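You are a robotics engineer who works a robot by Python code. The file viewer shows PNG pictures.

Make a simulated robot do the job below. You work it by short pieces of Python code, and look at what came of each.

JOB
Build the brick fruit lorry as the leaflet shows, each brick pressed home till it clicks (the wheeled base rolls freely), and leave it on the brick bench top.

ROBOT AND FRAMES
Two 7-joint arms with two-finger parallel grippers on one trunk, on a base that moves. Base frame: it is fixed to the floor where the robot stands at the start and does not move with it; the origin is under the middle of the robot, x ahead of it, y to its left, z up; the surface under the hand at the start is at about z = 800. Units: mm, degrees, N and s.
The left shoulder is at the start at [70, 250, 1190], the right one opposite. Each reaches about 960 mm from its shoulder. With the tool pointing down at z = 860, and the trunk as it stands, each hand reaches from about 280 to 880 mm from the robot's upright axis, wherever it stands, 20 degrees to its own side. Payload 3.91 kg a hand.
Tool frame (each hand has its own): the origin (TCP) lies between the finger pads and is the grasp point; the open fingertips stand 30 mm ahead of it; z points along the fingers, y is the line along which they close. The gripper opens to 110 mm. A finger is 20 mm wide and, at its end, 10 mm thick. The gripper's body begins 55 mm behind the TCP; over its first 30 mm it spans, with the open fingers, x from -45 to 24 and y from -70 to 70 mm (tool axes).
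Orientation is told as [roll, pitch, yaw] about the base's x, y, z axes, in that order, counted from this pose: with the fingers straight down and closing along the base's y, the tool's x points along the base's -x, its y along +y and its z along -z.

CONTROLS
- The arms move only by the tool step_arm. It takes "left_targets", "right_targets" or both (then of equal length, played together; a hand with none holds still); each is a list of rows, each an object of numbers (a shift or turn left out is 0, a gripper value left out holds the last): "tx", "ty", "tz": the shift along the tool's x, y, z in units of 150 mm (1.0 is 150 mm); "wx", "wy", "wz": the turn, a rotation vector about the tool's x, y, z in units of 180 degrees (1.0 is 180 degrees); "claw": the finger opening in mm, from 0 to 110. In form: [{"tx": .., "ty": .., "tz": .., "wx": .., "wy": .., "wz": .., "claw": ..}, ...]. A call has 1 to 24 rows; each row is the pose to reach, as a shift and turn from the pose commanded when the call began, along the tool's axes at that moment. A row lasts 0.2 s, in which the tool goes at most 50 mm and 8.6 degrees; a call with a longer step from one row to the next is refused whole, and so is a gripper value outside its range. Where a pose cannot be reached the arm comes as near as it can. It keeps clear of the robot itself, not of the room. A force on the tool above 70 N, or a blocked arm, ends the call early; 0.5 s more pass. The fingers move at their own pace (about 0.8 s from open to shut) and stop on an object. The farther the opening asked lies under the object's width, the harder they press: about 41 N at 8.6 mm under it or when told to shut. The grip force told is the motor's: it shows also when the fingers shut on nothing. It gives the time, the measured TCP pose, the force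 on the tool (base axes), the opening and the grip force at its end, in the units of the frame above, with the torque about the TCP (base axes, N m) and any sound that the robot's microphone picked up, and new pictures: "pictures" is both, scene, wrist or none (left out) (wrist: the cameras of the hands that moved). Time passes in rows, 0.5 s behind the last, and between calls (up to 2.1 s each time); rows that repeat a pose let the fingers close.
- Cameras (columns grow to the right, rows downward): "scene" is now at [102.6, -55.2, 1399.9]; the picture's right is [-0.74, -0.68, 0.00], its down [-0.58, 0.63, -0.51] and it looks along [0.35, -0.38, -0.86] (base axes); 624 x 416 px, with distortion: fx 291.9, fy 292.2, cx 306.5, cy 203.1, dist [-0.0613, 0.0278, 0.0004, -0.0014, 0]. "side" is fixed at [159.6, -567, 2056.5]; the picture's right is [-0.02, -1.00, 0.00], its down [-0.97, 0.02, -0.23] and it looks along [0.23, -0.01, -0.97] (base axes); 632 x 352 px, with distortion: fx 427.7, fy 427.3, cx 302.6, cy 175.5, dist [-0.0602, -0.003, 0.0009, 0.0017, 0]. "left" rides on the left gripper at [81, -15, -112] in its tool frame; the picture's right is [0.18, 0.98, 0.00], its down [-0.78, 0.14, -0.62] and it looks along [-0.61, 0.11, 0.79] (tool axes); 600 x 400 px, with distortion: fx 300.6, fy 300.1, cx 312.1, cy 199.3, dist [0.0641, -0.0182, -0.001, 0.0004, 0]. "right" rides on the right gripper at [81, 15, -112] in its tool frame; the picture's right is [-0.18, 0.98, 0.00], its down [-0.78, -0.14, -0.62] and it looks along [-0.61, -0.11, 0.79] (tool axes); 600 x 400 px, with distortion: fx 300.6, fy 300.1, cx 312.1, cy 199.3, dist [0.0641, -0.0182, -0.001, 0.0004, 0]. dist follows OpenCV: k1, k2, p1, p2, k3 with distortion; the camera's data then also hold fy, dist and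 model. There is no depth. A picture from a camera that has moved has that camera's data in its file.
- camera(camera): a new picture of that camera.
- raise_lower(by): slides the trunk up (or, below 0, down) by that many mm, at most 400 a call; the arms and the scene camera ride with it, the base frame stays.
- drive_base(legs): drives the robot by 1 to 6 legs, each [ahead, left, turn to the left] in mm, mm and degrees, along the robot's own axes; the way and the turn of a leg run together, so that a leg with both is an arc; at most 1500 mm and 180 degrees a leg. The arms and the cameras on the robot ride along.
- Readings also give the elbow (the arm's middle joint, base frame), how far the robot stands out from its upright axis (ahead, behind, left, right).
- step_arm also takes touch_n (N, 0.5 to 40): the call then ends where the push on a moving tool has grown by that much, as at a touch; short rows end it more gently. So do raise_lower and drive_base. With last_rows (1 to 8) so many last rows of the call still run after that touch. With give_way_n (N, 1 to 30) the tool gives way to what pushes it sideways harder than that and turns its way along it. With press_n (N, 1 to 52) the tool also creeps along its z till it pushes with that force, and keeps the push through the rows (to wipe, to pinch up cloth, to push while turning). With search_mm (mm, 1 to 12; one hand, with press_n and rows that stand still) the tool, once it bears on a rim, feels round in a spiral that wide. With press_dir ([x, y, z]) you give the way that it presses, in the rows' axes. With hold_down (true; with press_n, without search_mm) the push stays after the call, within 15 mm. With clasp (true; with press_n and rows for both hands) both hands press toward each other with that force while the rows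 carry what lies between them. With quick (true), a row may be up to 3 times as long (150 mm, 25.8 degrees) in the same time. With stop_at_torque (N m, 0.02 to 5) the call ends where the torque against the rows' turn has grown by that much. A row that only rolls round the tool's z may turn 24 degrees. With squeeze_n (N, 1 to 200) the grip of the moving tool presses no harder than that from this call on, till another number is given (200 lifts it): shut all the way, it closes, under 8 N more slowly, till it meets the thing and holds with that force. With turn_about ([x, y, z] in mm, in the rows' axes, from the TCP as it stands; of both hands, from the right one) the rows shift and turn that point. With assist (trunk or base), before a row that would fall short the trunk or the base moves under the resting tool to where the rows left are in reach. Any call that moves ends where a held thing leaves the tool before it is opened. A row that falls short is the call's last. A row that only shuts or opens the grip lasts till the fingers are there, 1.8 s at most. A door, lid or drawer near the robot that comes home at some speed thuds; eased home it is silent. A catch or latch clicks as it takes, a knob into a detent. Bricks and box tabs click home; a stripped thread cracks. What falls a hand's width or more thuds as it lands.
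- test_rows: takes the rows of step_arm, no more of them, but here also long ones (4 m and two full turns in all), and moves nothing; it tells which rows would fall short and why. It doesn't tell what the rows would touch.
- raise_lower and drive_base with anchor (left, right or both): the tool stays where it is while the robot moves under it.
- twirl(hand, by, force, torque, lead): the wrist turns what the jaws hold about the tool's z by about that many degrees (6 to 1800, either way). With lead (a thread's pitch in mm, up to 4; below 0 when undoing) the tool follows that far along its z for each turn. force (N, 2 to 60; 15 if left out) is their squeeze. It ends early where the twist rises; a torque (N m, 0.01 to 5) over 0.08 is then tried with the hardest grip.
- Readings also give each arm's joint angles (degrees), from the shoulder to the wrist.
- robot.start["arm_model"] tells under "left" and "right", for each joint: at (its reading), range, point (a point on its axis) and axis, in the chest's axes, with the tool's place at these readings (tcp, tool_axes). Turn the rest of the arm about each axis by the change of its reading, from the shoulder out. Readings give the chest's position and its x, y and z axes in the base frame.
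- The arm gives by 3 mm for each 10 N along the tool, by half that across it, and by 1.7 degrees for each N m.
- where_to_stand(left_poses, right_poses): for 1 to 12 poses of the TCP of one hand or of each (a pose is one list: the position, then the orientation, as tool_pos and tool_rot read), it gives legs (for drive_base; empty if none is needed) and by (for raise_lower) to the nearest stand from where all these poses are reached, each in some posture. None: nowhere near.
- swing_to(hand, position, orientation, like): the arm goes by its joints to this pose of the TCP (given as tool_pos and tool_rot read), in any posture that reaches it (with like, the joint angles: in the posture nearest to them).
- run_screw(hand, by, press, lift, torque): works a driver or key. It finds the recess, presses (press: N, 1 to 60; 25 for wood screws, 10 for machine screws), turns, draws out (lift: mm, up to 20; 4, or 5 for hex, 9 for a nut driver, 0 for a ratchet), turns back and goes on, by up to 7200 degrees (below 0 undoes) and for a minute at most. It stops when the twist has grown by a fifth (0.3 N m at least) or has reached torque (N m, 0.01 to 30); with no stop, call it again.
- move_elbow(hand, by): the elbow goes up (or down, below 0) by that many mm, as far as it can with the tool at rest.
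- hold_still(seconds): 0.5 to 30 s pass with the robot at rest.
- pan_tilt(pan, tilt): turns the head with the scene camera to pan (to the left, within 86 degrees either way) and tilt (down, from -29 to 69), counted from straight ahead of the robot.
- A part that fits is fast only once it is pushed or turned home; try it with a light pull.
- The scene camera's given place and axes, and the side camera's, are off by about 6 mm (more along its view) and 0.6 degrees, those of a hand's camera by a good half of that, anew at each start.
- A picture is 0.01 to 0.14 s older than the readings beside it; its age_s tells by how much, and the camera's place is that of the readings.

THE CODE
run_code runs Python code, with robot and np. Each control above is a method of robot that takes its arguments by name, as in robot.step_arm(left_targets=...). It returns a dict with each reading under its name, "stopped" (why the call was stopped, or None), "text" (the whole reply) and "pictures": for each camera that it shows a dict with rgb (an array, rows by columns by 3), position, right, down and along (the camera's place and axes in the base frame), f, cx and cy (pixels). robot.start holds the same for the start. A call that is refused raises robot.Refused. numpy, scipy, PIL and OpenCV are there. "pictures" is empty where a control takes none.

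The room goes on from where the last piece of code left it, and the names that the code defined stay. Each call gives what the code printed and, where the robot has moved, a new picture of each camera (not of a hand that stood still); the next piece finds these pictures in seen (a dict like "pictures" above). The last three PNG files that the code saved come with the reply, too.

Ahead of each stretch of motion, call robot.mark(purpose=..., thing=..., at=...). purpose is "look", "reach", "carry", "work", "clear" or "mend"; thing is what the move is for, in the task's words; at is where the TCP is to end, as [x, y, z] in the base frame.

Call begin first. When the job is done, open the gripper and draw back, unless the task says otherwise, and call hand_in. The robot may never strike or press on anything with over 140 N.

Request:
begin()

```text
The code runs in /workdir/runs/start0.
time_s: 0.0
left_tool_pos: [567.0, -111.9, 1218.1]
left_tool_rot: [0.1, 0.1, 0.0]
left_contact_force: [-0.2, 0.4, -0.6]
left_wrist_torque: [-0.01, 0.0, -0.04]
left_width: 110.2
left_grasp_force: 0.1
left_joint angles: [97.9, -3.0, -65.4, 71.5, 89.9, -115.3, 76.2]
left_elbow: [465.0, 208.1, 1253.2]
right_tool_pos: [392.5, -425.8, 1033.6]
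right_tool_rot: [0.0, 0.1, -0.1]
right_contact_force: [-0.4, 0.1, 0.9]
right_wrist_torque: [-0.01, -0.01, 0.01]
right_width: 110.1
right_grasp_force: 0.1
right_joint angles: [25.1, 86.6, -16.9, 129.9, -87.2, 98.3, -138.7]
right_elbow: [99.6, -647.3, 1171.5]
trunk travel left (down, up): [-625.0, 315.0]
robot x, y, heading: [2.8, 0.7, -0.1]
stands out: [615.0, 290.0, 311.0, 727.0]
chest position: [2.9, -1.7, 1190.0]
chest axes: [[1.0, 0.0, -0.0033], [0.0, 1.0, 0.0021], [0.0033, -0.0021, 1.0]]
head pan, tilt: [-47.4, 59.0]
at 0 s; pictures: scene, right, left, side
```

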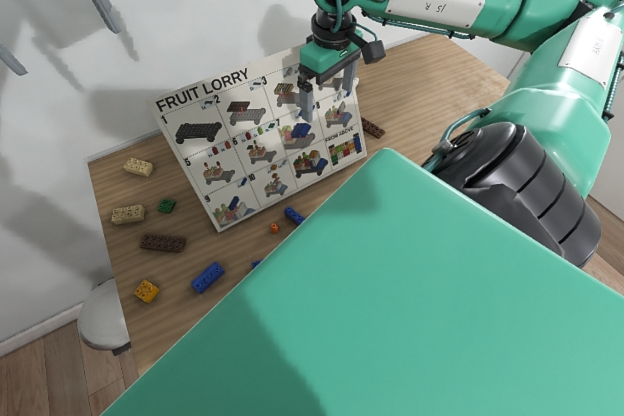

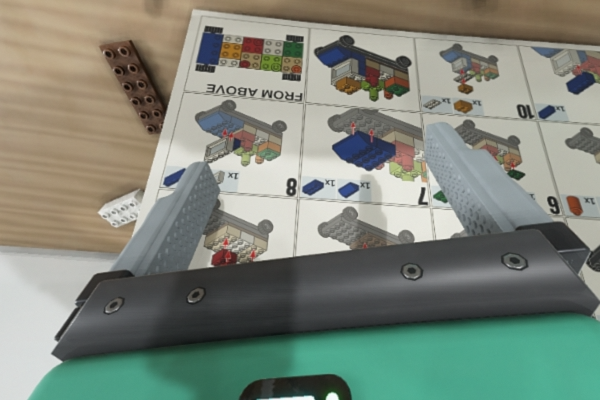

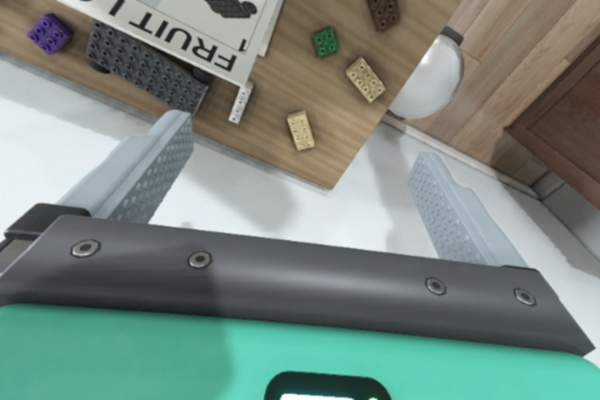

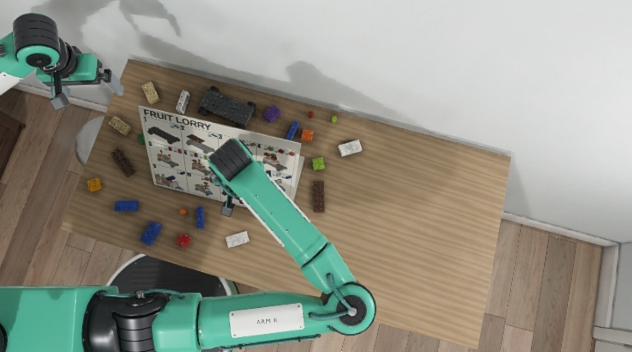

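```python
from PIL import Image
import cv2, os
def save(rgb,name,s=2,crop=None):
    im=Image.fromarray(rgb)
    if crop: im=im.crop(crop)
    im=im.resize((int(im.width*s),int(im.height*s)),Image.LANCZOS)
    im.save(name)
P=robot.start['pictures']
print(robot.start.keys())
for k,v in P.items(): print(k,{a:b for a,b in v.items() if a!='rgb'})
print(robot.start['arm_model'])
save(P['scene']['rgb'],'a.png',5,(130,30,400,250))
save(P['side']['rgb'],'b.png',4,(50,50,400,280))
save(P['right']['rgb'],'c.png',2.5)
```

```text
dict_keys(['stopped', 'text', 'time_s', 'left_tool_pos', 'left_tool_rot', 'left_contact_force', 'left_wrist_torque', 'left_width', 'left_grasp_force', 'left_joint angles', 'left_elbow', 'right_tool_pos', 'right_tool_rot', 'right_contact_force', 'right_wrist_torque', 'right_width', 'right_grasp_force', 'right_joint angles', 'right_elbow', 'trunk travel left (down, up)', 'robot x, y, heading', 'stands out', 'chest position', 'chest axes', 'head pan, tilt', 'pictures', 'arm_model'])
scene {'position': array([ 102.6,  -55.2, 1399.9]), 'right': array([-0.7364, -0.6766,  0.001 ]), 'down': array([-0.5819,  0.6326, -0.5112]), 'along': array([ 0.3452, -0.377 , -0.8595]), 'f': 291.9, 'cx': 306.5, 'cy': 203.1, 'fy': 292.2, 'dist': array([-0.0613,  0.0278,  0.0004, -0.0014,  0.    ]), 'model': 'radial', 'age_s': 0.049}
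right {'position': array([ 310.1, -412.7, 1145.1]), 'right': array([1.774e-01, 9.841e-01, 4.000e-04]), 'down': array([ 0.7773, -0.1404,  0.6132]), 'along': array([ 0.6036, -0.1085, -0.7899]), 'f': 300.6, 'cx': 312.1, 'cy': 199.3, 'fy': 300.1, 'dist': array([ 0.0641, -0.0182, -0.001 ,  0.0004,  0.    ]), 'model': 'radial', 'age_s': 0.039}
left {'position': array([ 484.9, -124.6, 1330.1]), 'right': array([-1.782e-01,  9.840e-01,  1.000e-04]), 'down': array([0.7757, 0.1404, 0.6152]), 'along': array([ 0.6053,  0.1097, -0.7884]), 'f': 300.6, 'cx': 312.1, 'cy': 199.3, 'fy': 300.1, 'dist': array([ 0.0641, -0.0182, -0.001 ,  0.0004,  0.    ]), 'model': 'radial', 'age_s': 0.048}
side {'position': array([ 159.6, -567. , 2056.5]), 'right': array([-0.0218, -0.9998,  0.    ]), 'down': array([-0.9729,  0.0212, -0.2302]), 'along': array([ 0.2301, -0.005 , -0.9731]), 'f': 427.7, 'cx': 302.6, 'cy': 175.5, 'fy': 427.3, 'dist': array([-0.0602, -0.003 ,  0.0009,  0.0017,  0.    ]), 'model': 'radial', 'age_s': 0.046}
{'left': {'at': [97.88, -2.99, -65.39, 71.47, 89.92, -115.28, 76.16], 'range': [[-66.0, 170.0], [-23.0, 147.0], [-147.0, 147.0], [2.0, 144.0], [-164.0, 164.0], [-115.0, 115.0], [-172.0, 172.0]], 'point': [[66.0, 177.0, 0.2], [66.0, 252.6, 0.0], [184.7, 246.3, 16.9], [459.4, 213.6, 64.3], [504.2, 114.6, 115.4], [558.1, -105.9, 223.9], [558.4, -106.1, 168.9]], 'axis': [[0.0, -1.0, 0.0021], [-0.1404, 0.0021, 0.9901], [-0.9887, 0.0519, -0.1404], [0.1062, -0.4178, -0.9023], [-0.2142, 0.8765, -0.431], [-0.9709, -0.2396, -0.0048], [-0.0057, 0.0031, 1.0]], 'slides': [False, False, False, False, False, False, False], 'tcp': [559.2, -106.5, 33.9], 'tool_axes': [[-1.0, -0.0004, -0.0057], [-0.0004, 1.0, -0.0031], [0.0057, -0.0031, -1.0]]}, 'right': {'at': [25.12, 86.63, -16.89, 129.86, -87.18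, 98.26, -138.74], 'range': [[-66.0, 170.0], [-23.0, 147.0], [-147.0, 147.0], [2.0, 144.0], [-164.0, 164.0], [-115.0, 115.0], [-172.0, 172.0]], 'point': [[66.0, -171.8, 0.9], [66.0, -247.4, 1.1], [69.1, -367.2, -5.0], [95.9, -646.4, -16.4], [196.9, -584.2, 1.9], [383.9, -419.9, 38.5], [384.2, -420.0, -16.5]], 'axis': [[0.0, -1.0, 0.0021], [-0.904, -0.0009, -0.4275], [0.0251, -0.9984, -0.051], [-0.1457, -0.0542, 0.9878], [0.7431, 0.6532, 0.1454], [-0.6595, 0.7516, -0.0064], [0.0055, -0.0036, -1.0]], 'slides': [False, False, False, False, False, False, False], 'tcp': [384.9, -420.5, -151.5], 'tool_axes': [[-1.0, -0.0001, -0.0055], [-0.0001, 1.0, -0.0036], [0.0055, -0.0036, -1.0]]}}
at 0 s; pictures: a.png, b.png, c.png
```

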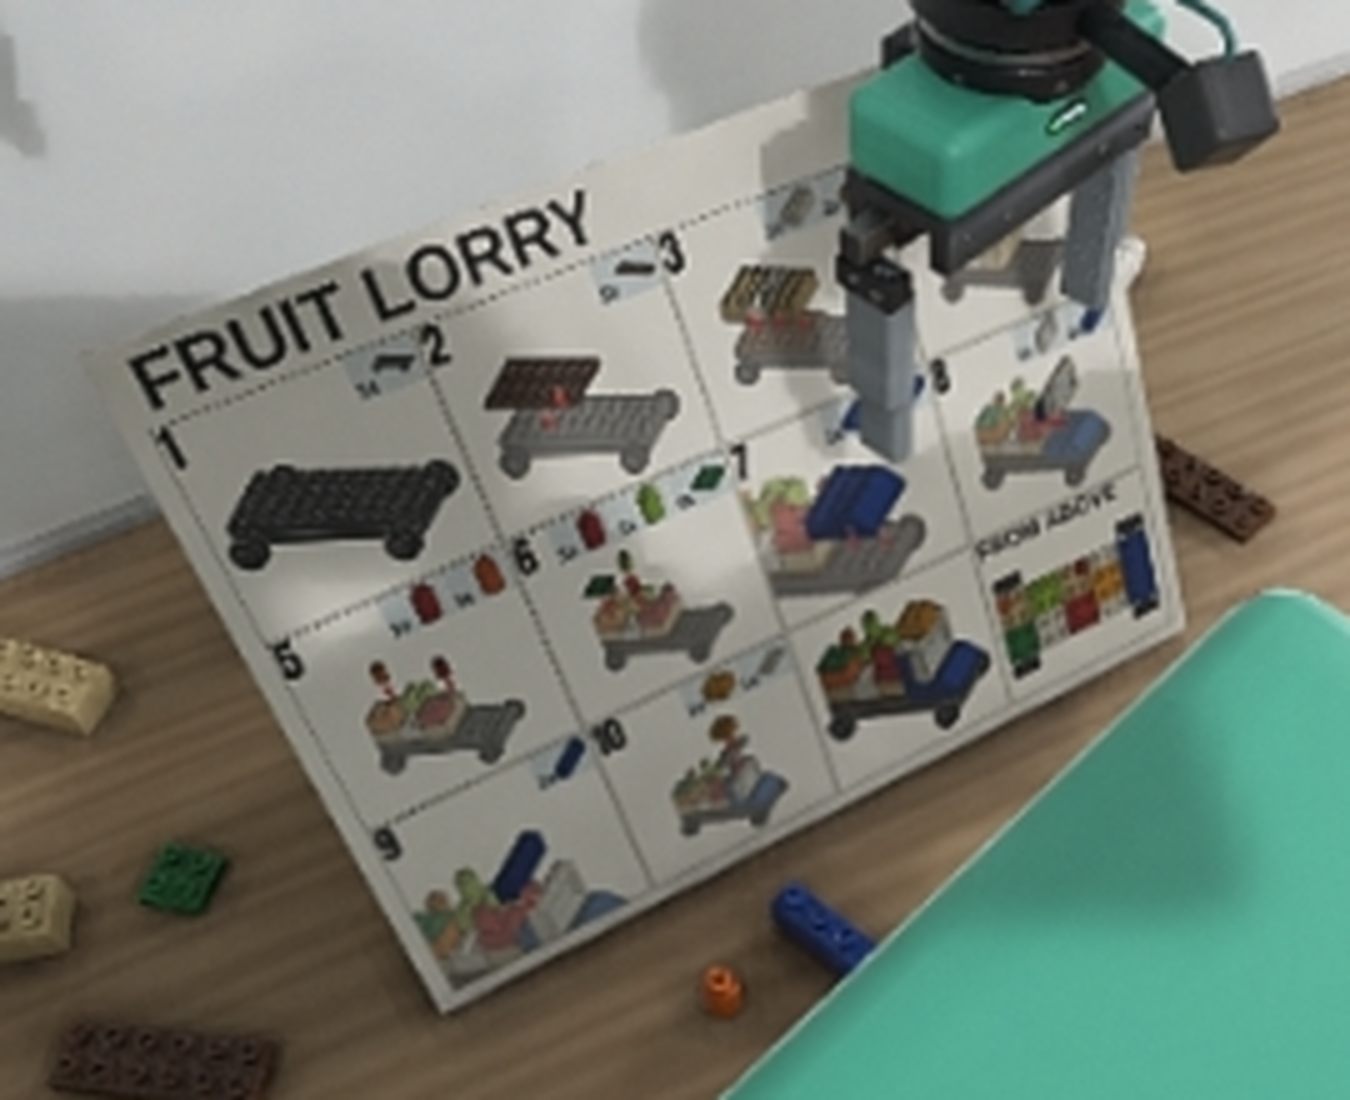

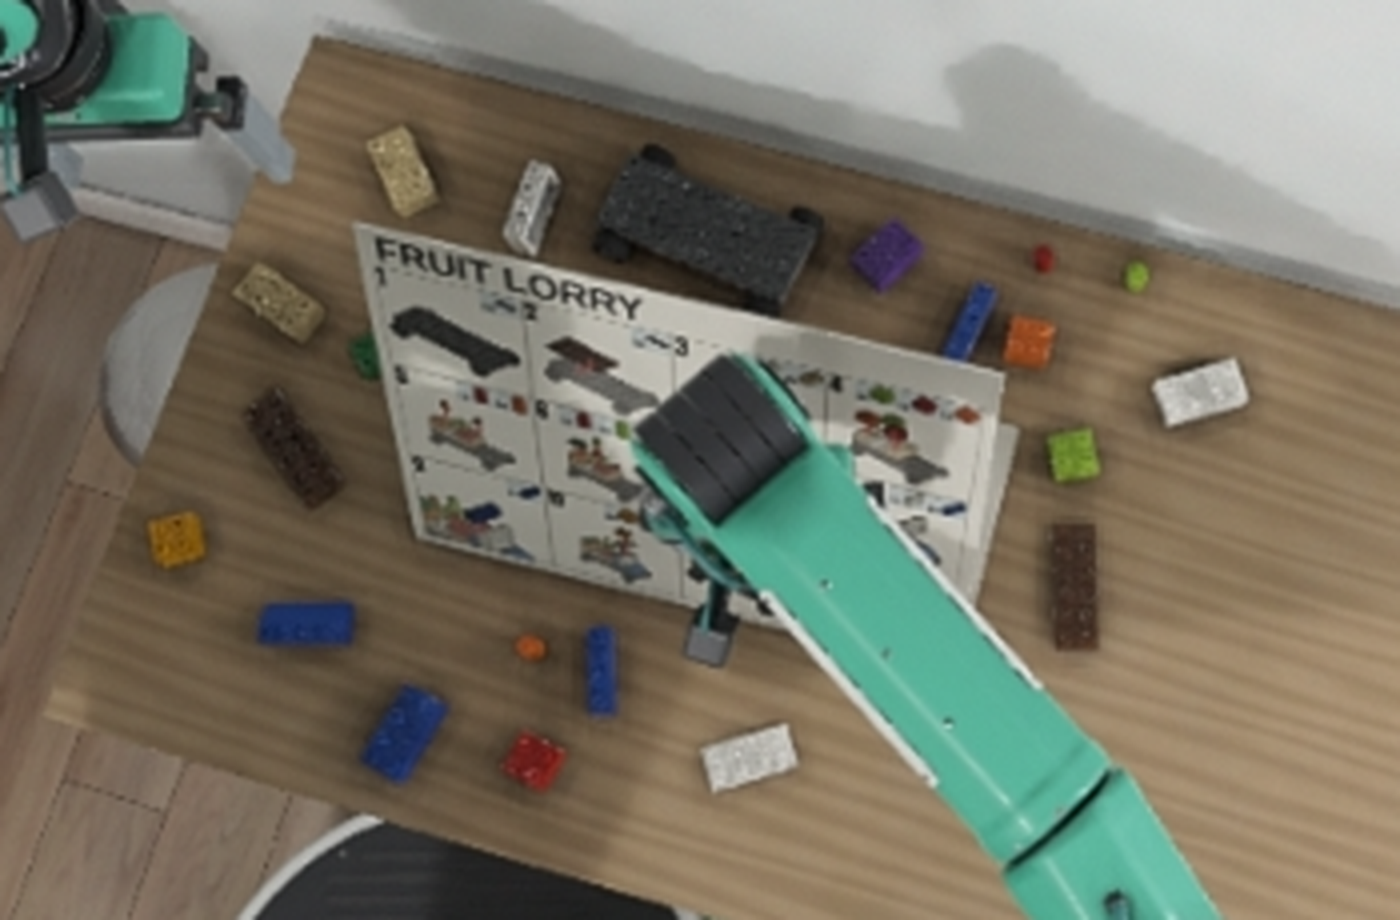

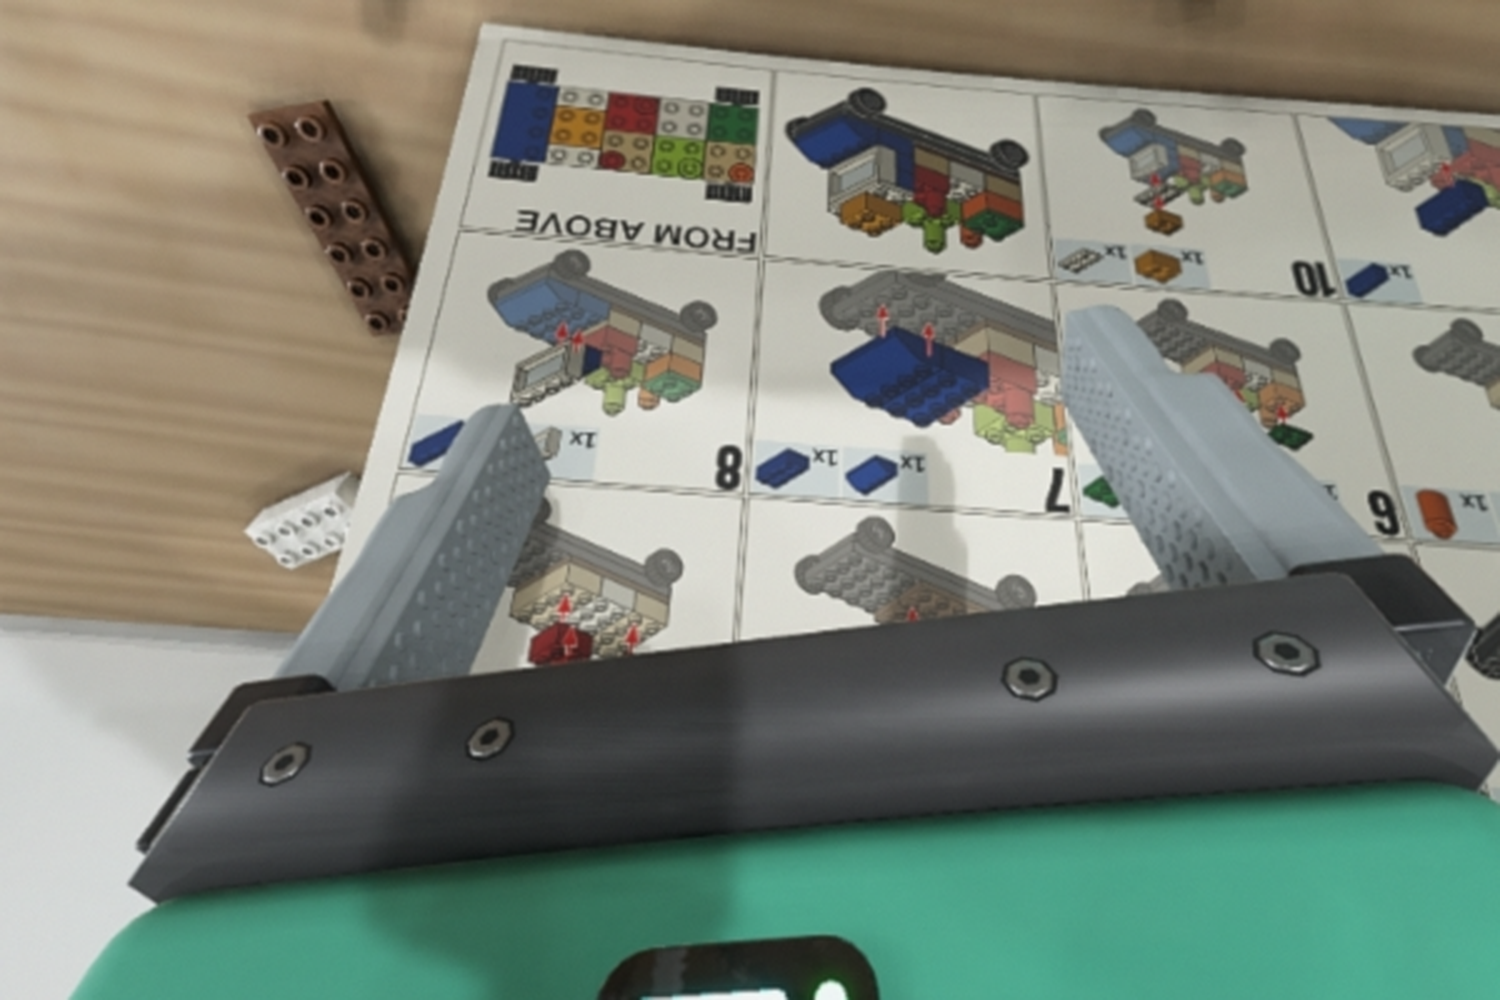

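```python
from scipy.spatial.transform import Rotation as Rot
def K(c): return np.array([[c['f'],0,c['cx']],[0,c.get('fy',c['f']),c['cy']],[0,0,1.]])
def Rc(c):
    M=np.array([c['right'],c['down'],c['along']],float)
    u,s,vt=np.linalg.svd(M); return u@vt
def rays(c,px):
    px=np.array(px,float).reshape(-1,1,2)
    n=cv2.undistortPointsIter(px,K(c),np.array(c['dist'],float),None,None,(3,50,1e-9)).reshape(-1,2)
    d=np.c_[n,np.ones(len(n))]@Rc(c)
    return d/np.linalg.norm(d,axis=1,keepdims=True)
def onz(c,px,z):
    d=rays(c,px); p=np.array(c['position'],float)
    return p+d*((z-p[2])/d[:,2])[:,None]
def proj(c,X):
    X=np.array(X,float).reshape(-1,3)
    Y=(X-np.array(c['position'],float))@Rc(c).T
    x=Y[:,0]/Y[:,2];y=Y[:,1]/Y[:,2]
    k1,k2,p1,p2,k3=c['dist']; r2=x*x+y*y
    f=1+k1*r2+k2*r2*r2+k3*r2**3
    xd=x*f+2*p1*x*y+p2*(r2+2*x*x); yd=y*f+p1*(r2+2*y*y)+2*p2*x*y
    return np.c_[c['f']*xd+c['cx'],c.get('fy',c['f'])*yd+c['cy']]
def tri(obs):
    A=np.zeros((3,3));b=np.zeros(3)
    for c,px in obs:
        d=rays(c,[px])[0];M=np.eye(3)-np.outer(d,d);A+=M;b+=M@np.array(c['position'])
    X=np.linalg.solve(A,b)
    return X,[np.round(proj(c,X)[0]-px,1) for c,px in obs]
def avg(cam,n=6):
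    L=[robot.camera(camera=cam)['pictures'][cam] for i in range(n)]
    c=dict(L[-1]); c['rgb']=np.mean([l['rgb'].astype(float) for l in L],0).round().astype(np.uint8)
    return c
def warp(c,O,U,V,w,h,res):
    u,v=np.meshgrid(np.arange(int(w/res))*res,np.arange(int(h/res))*res)
    X=np.array(O)+u[...,None]*np.array(U)+v[...,None]*np.array(V)
    p=proj(c,X.reshape(-1,3)).reshape(u.shape+(2,)).astype(np.float32)
    return cv2.remap(c['rgb'],p[...,0],p[...,1],cv2.INTER_LANCZOS4)
S0={k:avg(k,8) for k in ['scene','side','right','left']}
sc,sd,rc,lc=S0['scene'],S0['side'],S0['right'],S0['left']
for nm,o in dict(TL=[(sc,(146.5,100)),(sd,(138.7,106)),(lc,(245,86))],BL=[(sc,(218.5,232.5)),(sd,(154,185))],BR=[(sc,(367,155.5)),(rc,(193,10))],
  ora=[(sc,(274.3,228)),(sd,(182.6,212))],yel=[(sc,(147,290)),(sd,(94,184.5))],tan=[(sc,(138,165)),(sd,(150.5,92)),(lc,(301,131))],corner=[(sc,(87,162)),(sd,(128.5,59)),(lc,(331,190))]).items():
    print(nm,tri(o))
print(onz(sd,[(128.5,59),(61,229),(511,155),(478,350)],800))
save(sc['rgb'],'a.png',5,(130,30,400,250))
save(sd['rgb'],'b.png',4,(50,50,400,280))
save(lc['rgb'],'c.png',3,(0,0,480,220))
```

```text
TL (array([ 578.67679621, -166.22122948, 1067.67356747]), [array([-0.5, -0.1]), array([0.2, 1. ]), array([-0.6,  2.5])])
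BL (array([ 435.08573213, -125.25795514,  806.29150624]), [array([-0.3, -0.1]), array([0.2, 0.2])])
BR (array([ 325.5608455 , -532.26266233,  802.47764165]), [array([-0.9, -0. ]), array([-2.5, -2.2])])
ora (array([ 350.19705108, -217.06274383,  809.63731842]), [array([-0.6, -0.2]), array([0.2, 0.4])])
yel (array([438.32455397,  56.31327086, 813.66107274]), [array([-1., -0.]), array([0.5, 0.4])])
tan (array([ 728.10725365, -101.40605703,  821.14130063]), [array([-0.4, -0.1]), array([0.4, 1.4]), array([-0.2,  2.1])])
corner (array([857.43979806, -14.48930094, 805.45615057]), [array([-0.5, -0.1]), array([0.8, 0.8]), array([0.5, 0.9])])
[[  863.34615068    -9.29859427   800.        ]
 [  307.91847889   155.53345988   800.        ]
 [  508.24856426 -1219.31616052   800.        ]
 [  -56.35439033 -1053.15461875   800.        ]]
at 0 s; pictures: a.png, b.png, c.png
```

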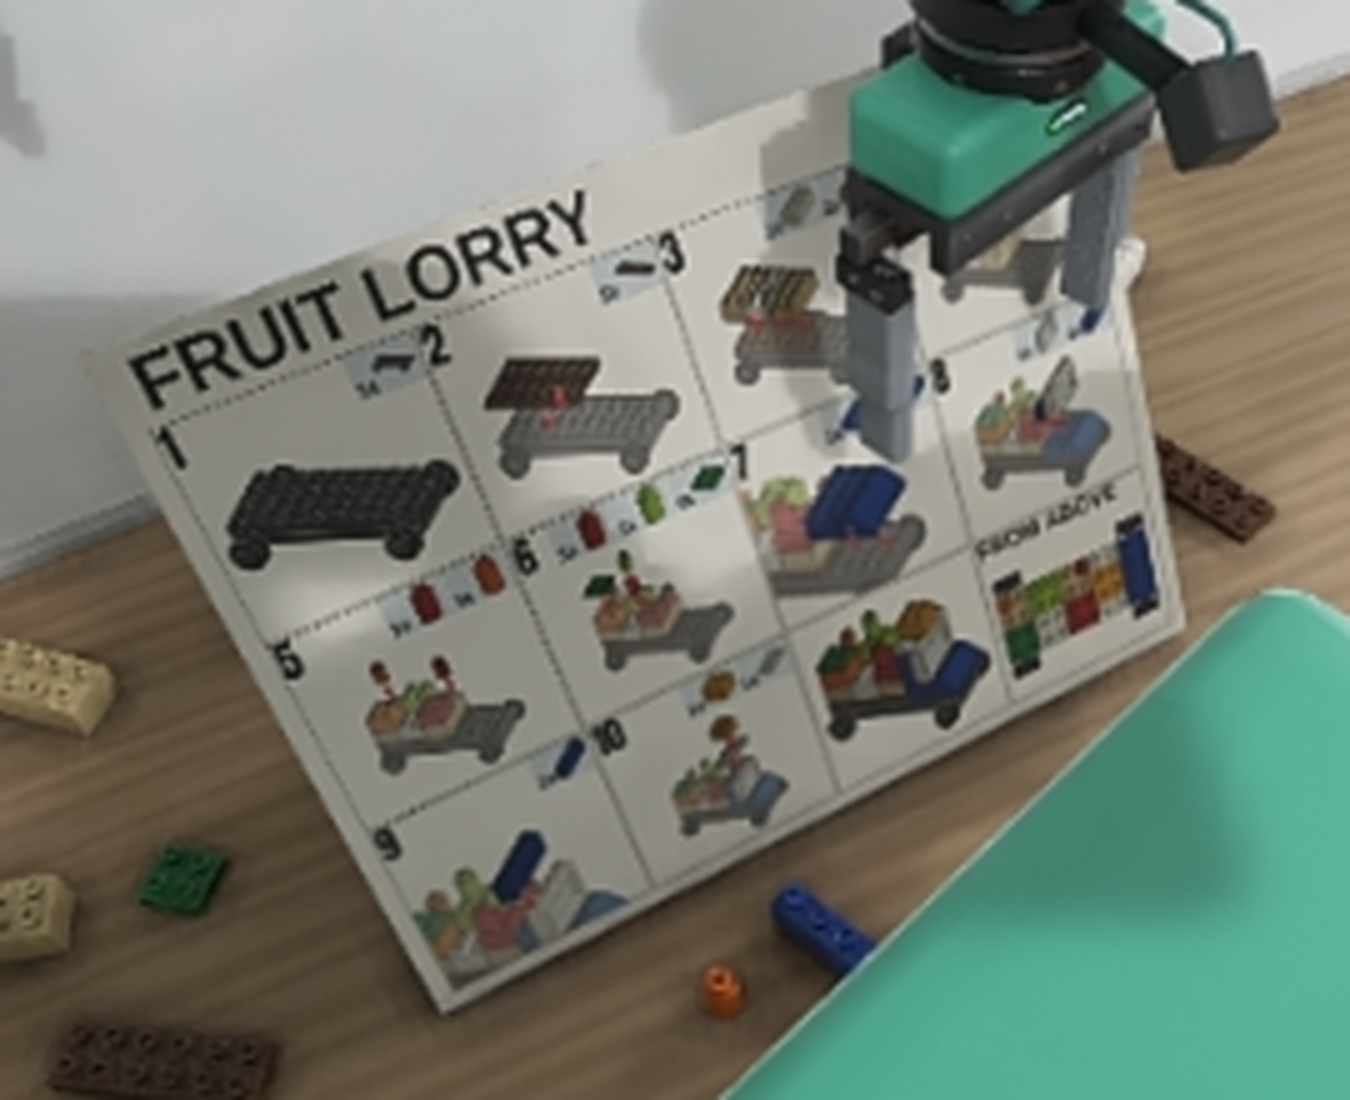

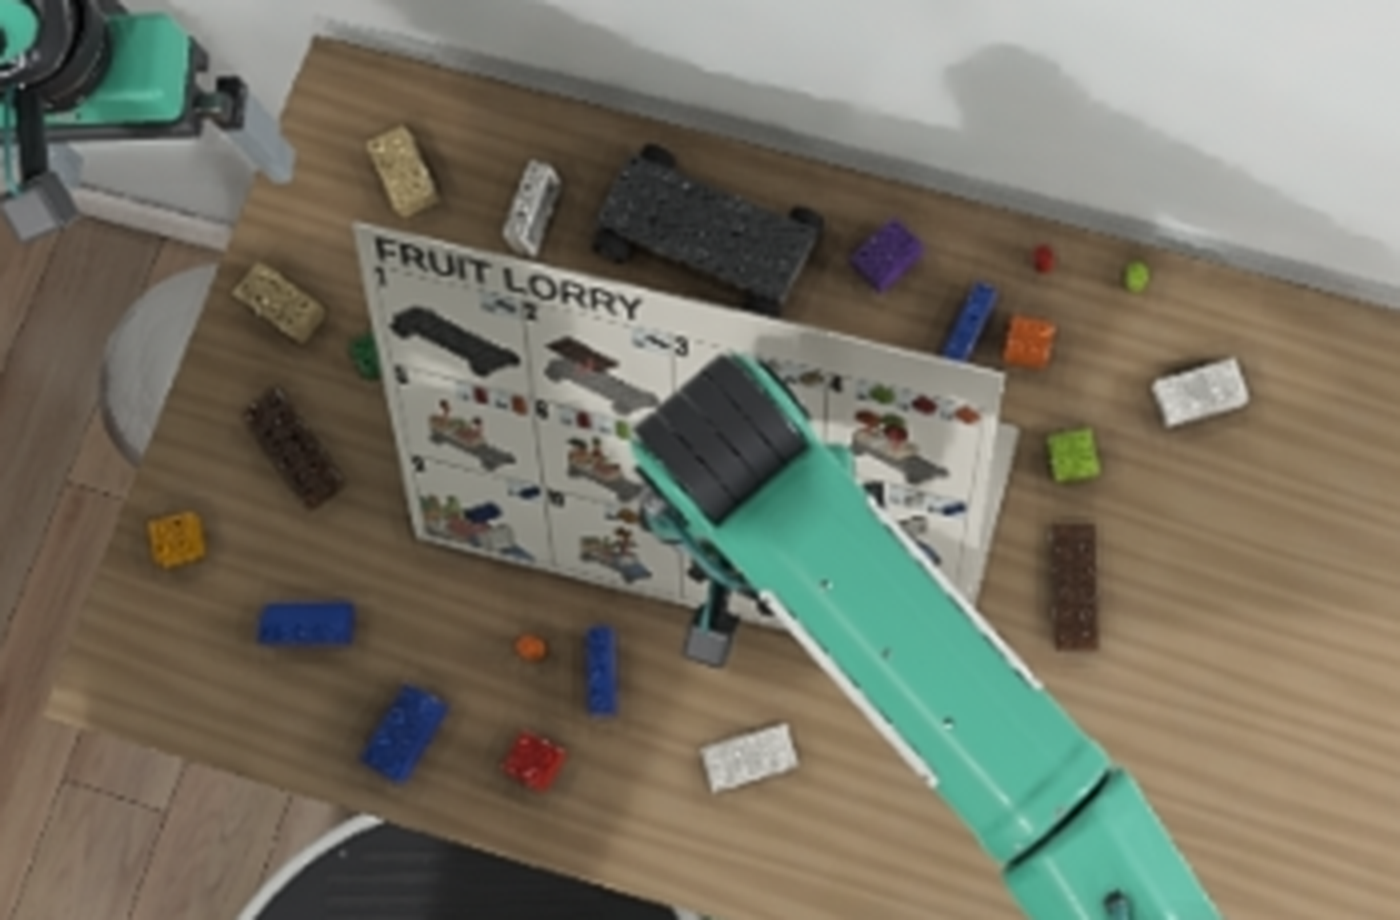

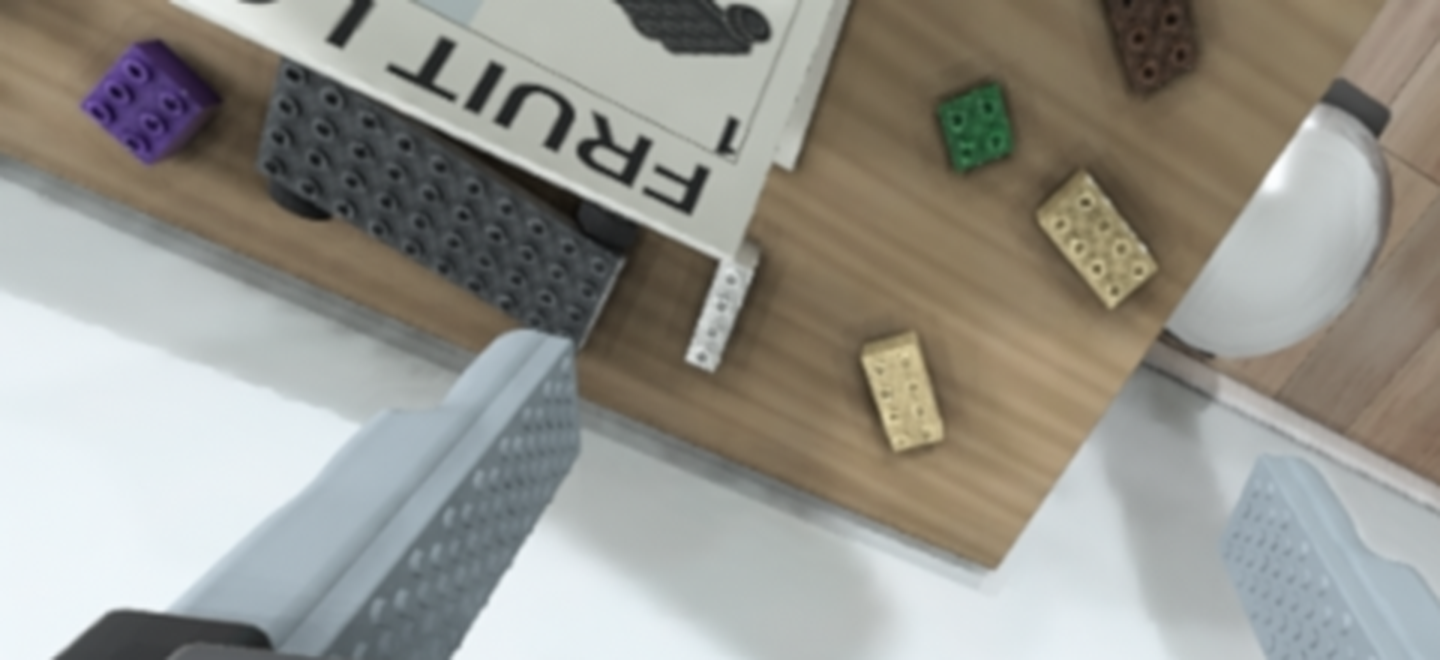

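```python
from PIL import ImageDraw
TL=np.array([578.7,-166.2,1067.7]);BL=np.array([435.1,-125.3,806.3]);BR=np.array([322,-530,804.])
LU=(BR-BL);LU[2]=0;LU/=np.linalg.norm(LU);LV=BL-TL;LV-=LU*(LV@LU);print(np.linalg.norm(LV),np.linalg.norm(BR-BL));LV/=np.linalg.norm(LV)
LN=np.cross(LV,LU); print(LU,LV,LN,np.degrees(np.arctan2(LU[1],LU[0])))
Image.fromarray(warp(sc,TL-5*LU-5*LV,LU,LV,432,312,0.28)).save('a.png')
Image.fromarray(warp(rc,TL+100*LU+60*LV,LU,LV,332,252,0.2)).save('b.png')
def topview(c,x0,x1,y0,y1,z,res,name=None,grid=50):
    # up = +x, right = -y
    im=Image.fromarray(warp(c,[x1,y1,z],[0,-1,0],[-1,0,0],y1-y0,x1-x0,res))
    d=ImageDraw.Draw(im)
    if grid:
        for x in range(int(np.ceil(x0/grid))*grid,int(x1),grid):
            d.line([(0,(x1-x)/res),(12,(x1-x)/res)],fill=(255,0,0));d.text((14,(x1-x)/res-5),str(x),fill=(255,0,0))
            for y in range(int(np.ceil(y0/grid))*grid,int(y1),grid):
                px,py=(y1-y)/res,(x1-x)/res; d.line([(px-3,py),(px+3,py)],fill=(0,255,255));d.line([(px,py-3),(px,py+3)],fill=(0,255,255))
        for y in range(int(np.ceil(y0/grid))*grid,int(y1),grid):
            d.text(((y1-y)/res-10,2),str(y),fill=(255,0,0))
    if name: im.save(name)
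    return im
topview(sd,-100,900,-1300,250,815,0.9,'c.png',100)
```

```text
301.0368449007239 420.2130293077548
[-0.26915323 -0.96309737  0.        ] [-0.47767989  0.13349542 -0.86833225] [-0.8362885   0.23371443  0.49598297] -105.61388533227738
at 0 s; pictures: a.png, b.png, c.png
```

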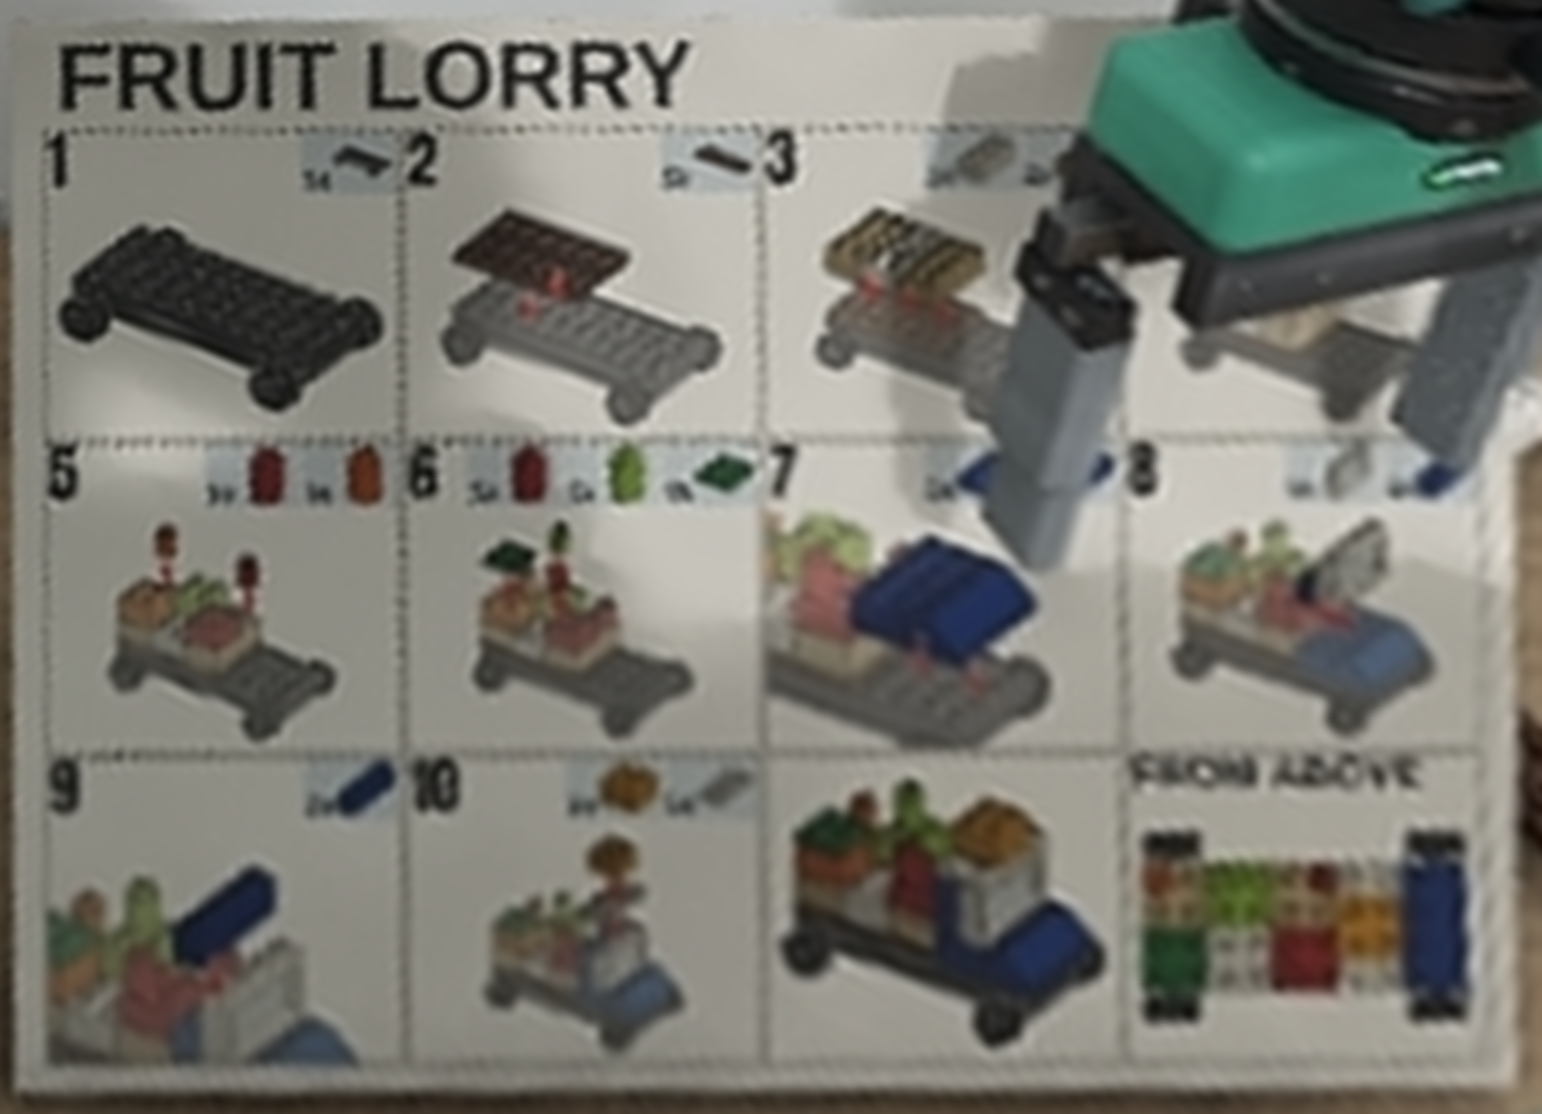

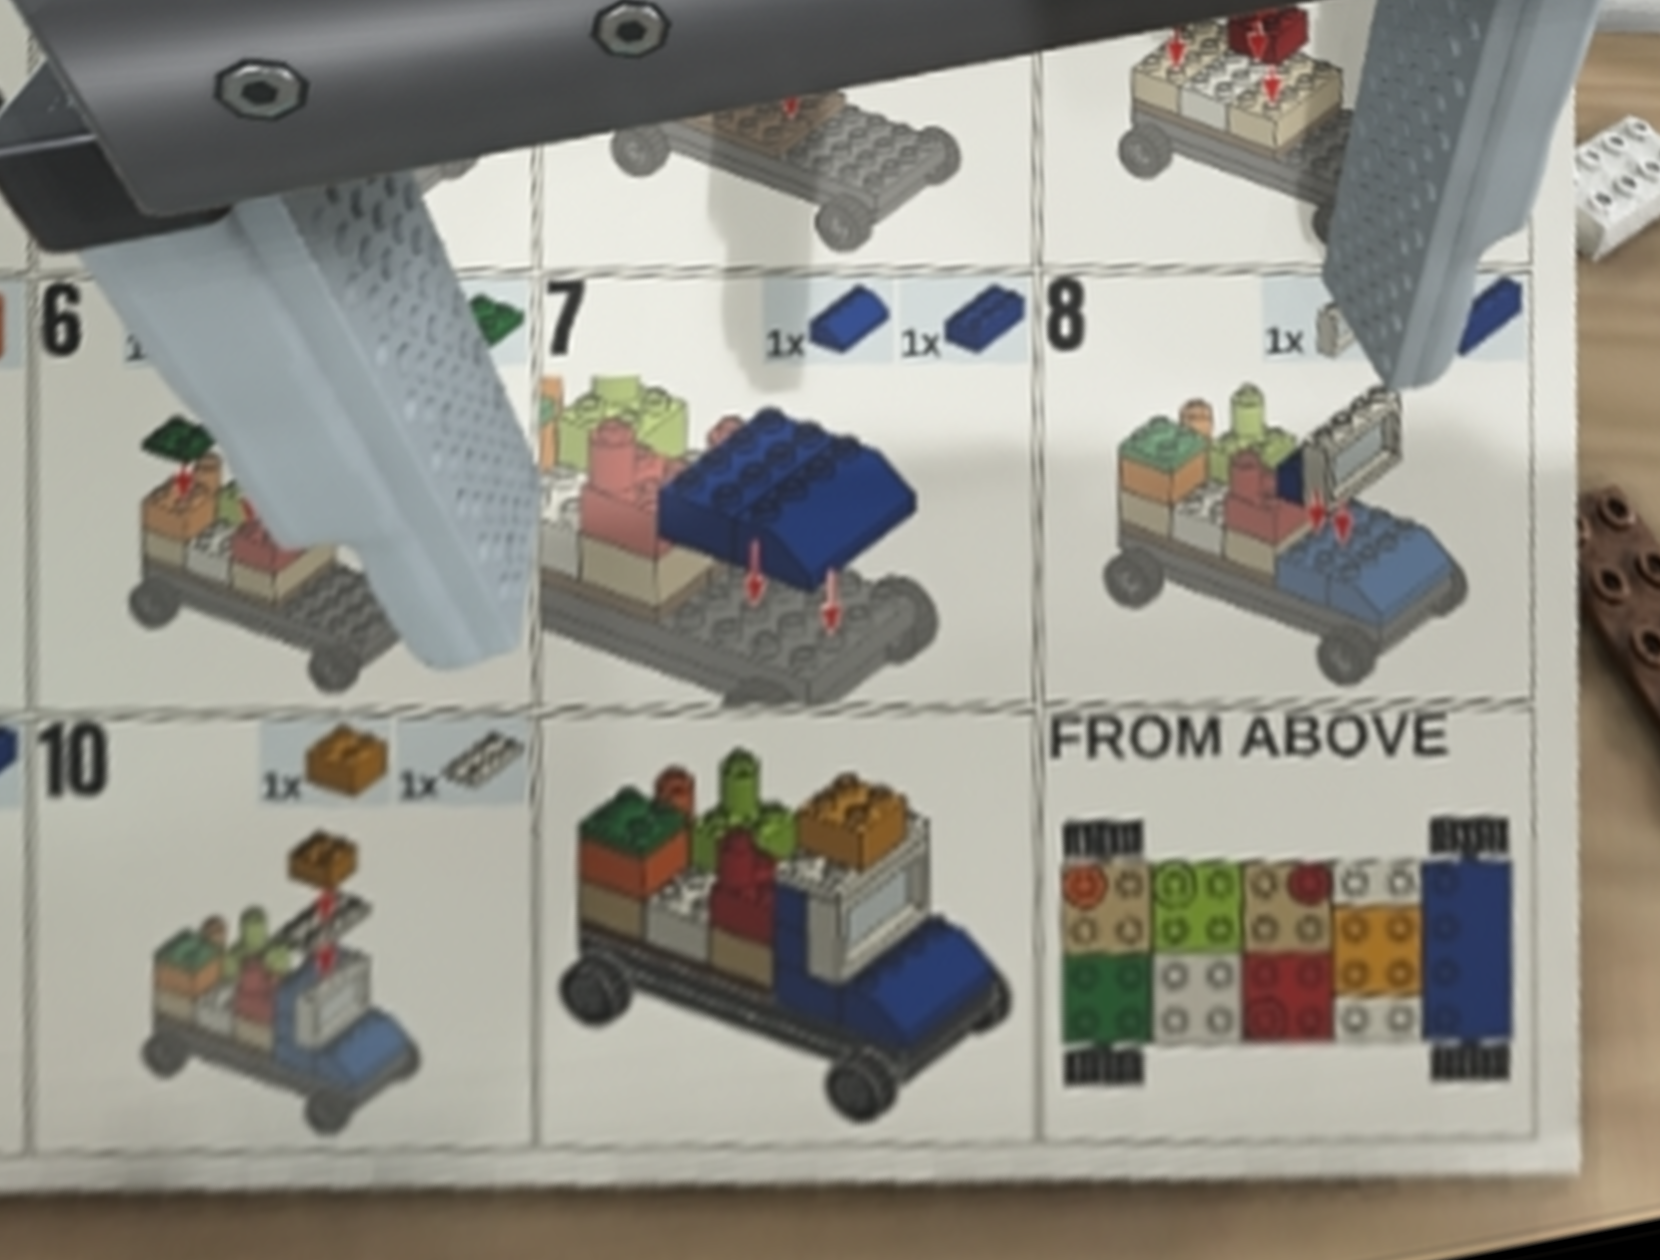

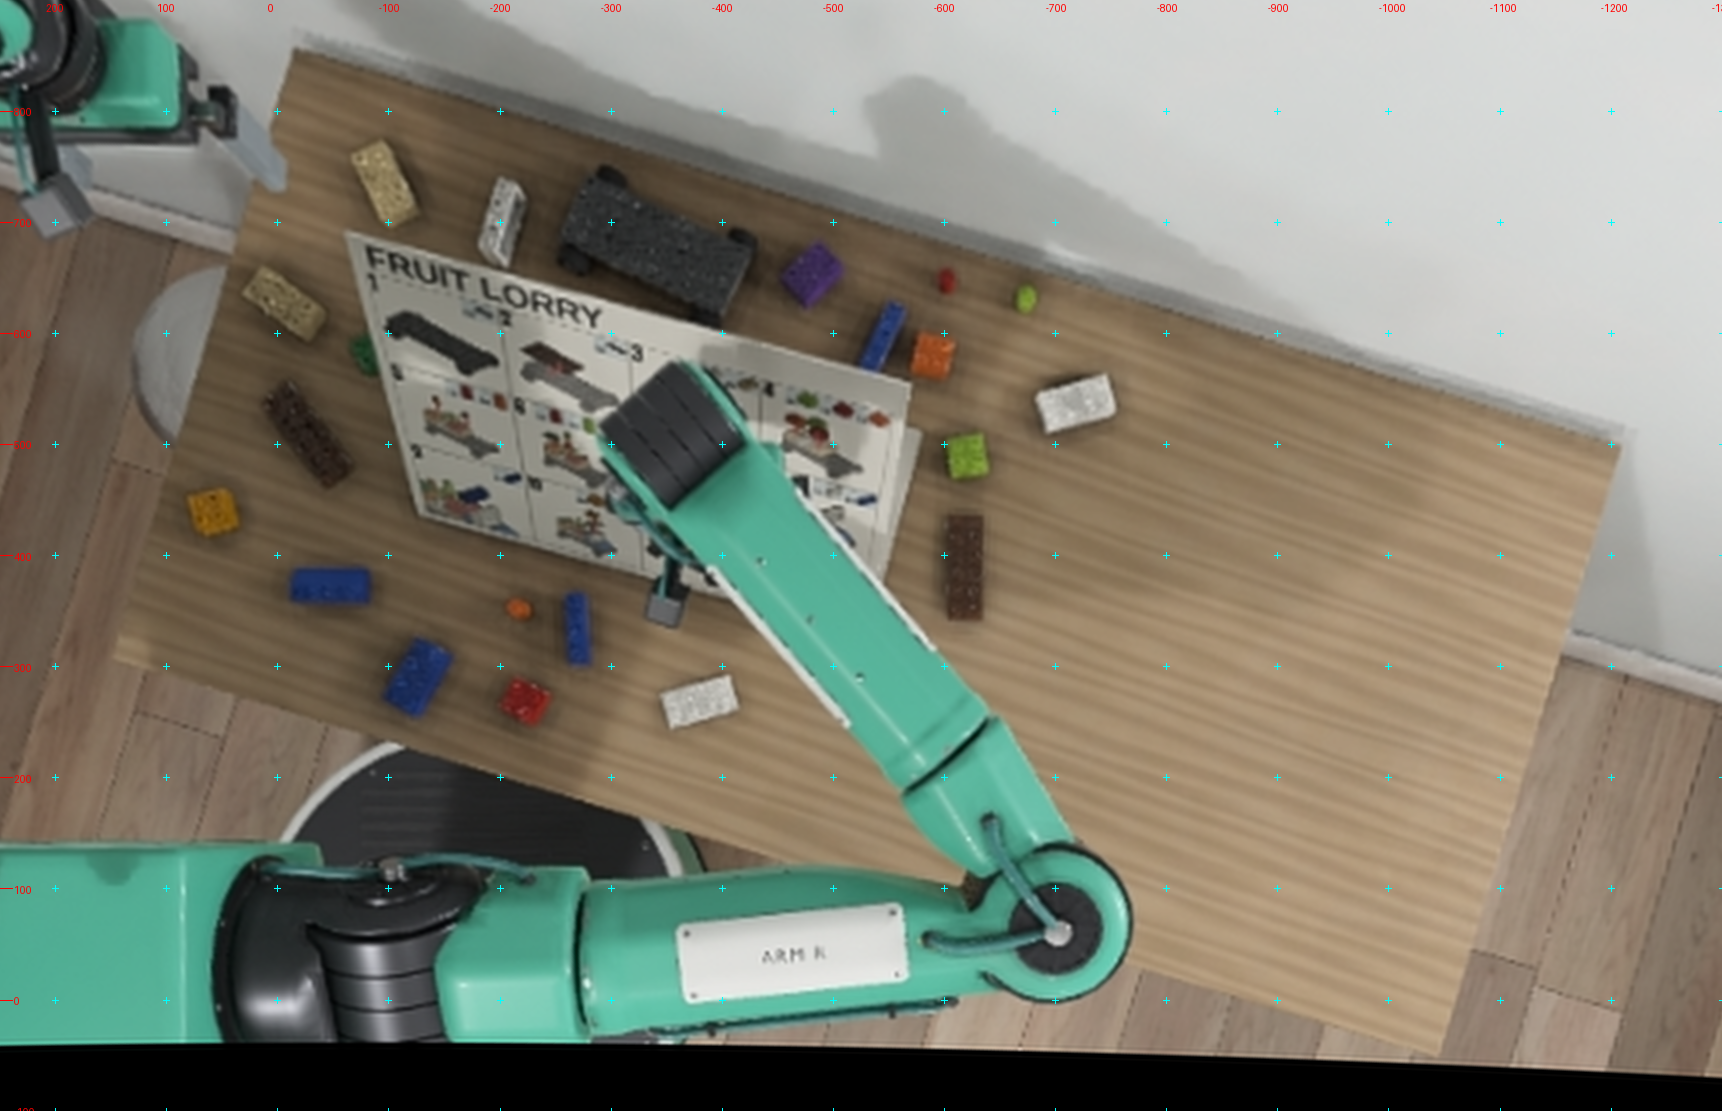

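```python
AM=robot.start['arm_model']
def Rrpy(r): return Rot.from_euler('xyz',r,degrees=True).as_matrix()@np.diag([-1.,1,-1])
def rpyR(R): return Rot.from_matrix(R@np.diag([-1.,1,-1])).as_euler('xyz',degrees=True)
def rod(a,t):
    a=a/np.linalg.norm(a);Kx=np.array([[0,-a[2],a[1]],[a[2],0,-a[0]],[-a[1],a[0],0]]);return np.eye(3)+np.sin(t)*Kx+(1-np.cos(t))*Kx@Kx
def fk(h,q,cp,cR):
    m=AM[h];R=np.eye(3);t=np.zeros(3);pts=[];ax=[]
    for k in range(7):
        p=np.array(m['point'][k]);a=np.array(m['axis'][k])
        pts.append(R@p+t);ax.append(R@a)
        Rk=rod(a,np.radians(q[k]-m['at'][k]));t=R@(p-Rk@p)+t;R=R@Rk
    tcp=R@np.array(m['tcp'])+t;TR=R@np.array(m['tool_axes']).T
    return cp+cR@tcp,cR@TR,cp+np.array(pts)@cR.T,np.array(ax)@cR.T
st=robot.start
cp0=np.array(st['chest position']);cR0=np.array(st['chest axes']).T
for h in ['left','right']:
    r=fk(h,st[h+'_joint angles'],cp0,cR0);print(r[0],rpyR(r[1]));print(r[2].round())
    r=fk(h,[0]*7,np.zeros(3),np.eye(3));print(r[0],r[1].round(2));print(r[2].round());print(r[3].round(2))
BA=np.radians(-16.1);BV=np.array([np.cos(BA),np.sin(BA),0]);BU=np.array([np.sin(BA),-np.cos(BA),0])
def uv(p): p=np.array(p,float);return np.array([p[:2]@BU[:2],p[:2]@BV[:2]])
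def B(u,v,z): return u*BU+v*BV+np.array([0,0,z])
save(sc['rgb'],'a.png',2.4)
save(sd['rgb'],'b.png',2.4)
print(uv(onz(lc,[(264,56)],803)[0]),uv(onz(sd,[(304.5,156.5)],803)[0]),uv(TL),uv(BL),uv(BR))
```

```text
[ 562.04482839 -108.3175103  1221.94149643] [-0.01933043 -0.18327366  0.0358104 ]
[[  69.  175. 1190.]
 [  69.  251. 1190.]
 [ 188.  245. 1207.]
 [ 462.  212. 1253.]
 [ 507.  113. 1304.]
 [ 561. -108. 1412.]
 [ 562. -108. 1357.]]
[  69.37888244  250.38381607 -959.95848022] [[-1. -0.  0.]
 [-0.  1. -0.]
 [-0. -0. -1.]]
[[  66.  177.    0.]
 [  66.  253.    0.]
 [  66.  252. -120.]
 [  87.  252. -400.]
 [  68.  251. -518.]
 [  69.  251. -770.]
 [  69.  251. -825.]]
[[ 0. -1.  0.]
 [ 1.  0.  0.]
 [-0.  0.  1.]
 [ 0. -1.  0.]
 [-0.  0.  1.]
 [ 0. -1.  0.]
 [-0.  0.  1.]]
[ 387.05224554 -421.68706718 1036.0881476 ] [-0.10589177 -0.08139984  0.01567786]
[[  69. -174. 1190.]
 [  69. -249. 1190.]
 [  72. -369. 1184.]
 [  99. -648. 1172.]
 [ 200. -586. 1190.]
 [ 387. -421. 1226.]
 [ 387. -421. 1171.]]
[  69.12790266 -249.37396828 -958.84141325] [[-1. -0.  0.]
 [-0.  1. -0.]
 [-0. -0. -1.]]
[[  66. -172.    1.]
 [  66. -247.    1.]
 [  67. -248. -119.]
 [  87. -248. -399.]
 [  68. -248. -517.]
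 [  69. -249. -769.]
 [  69. -249. -824.]]
[[ 0. -1.  0.]
 [-1. -0. -0.]
 [ 0. -0. -1.]
 [ 0. -1.  0.]
 [ 0. -0. -1.]
 [ 0. -1.  0.]
 [ 0. -0. -1.]]
[  1.15067303 641.89894377] [414.83509823 656.15772205] [ -0.80049445 602.09259189] [-2.73977636e-01  4.52782536e+02] [419.91763334 456.34765389]
at 0 s; pictures: a.png, b.png
```

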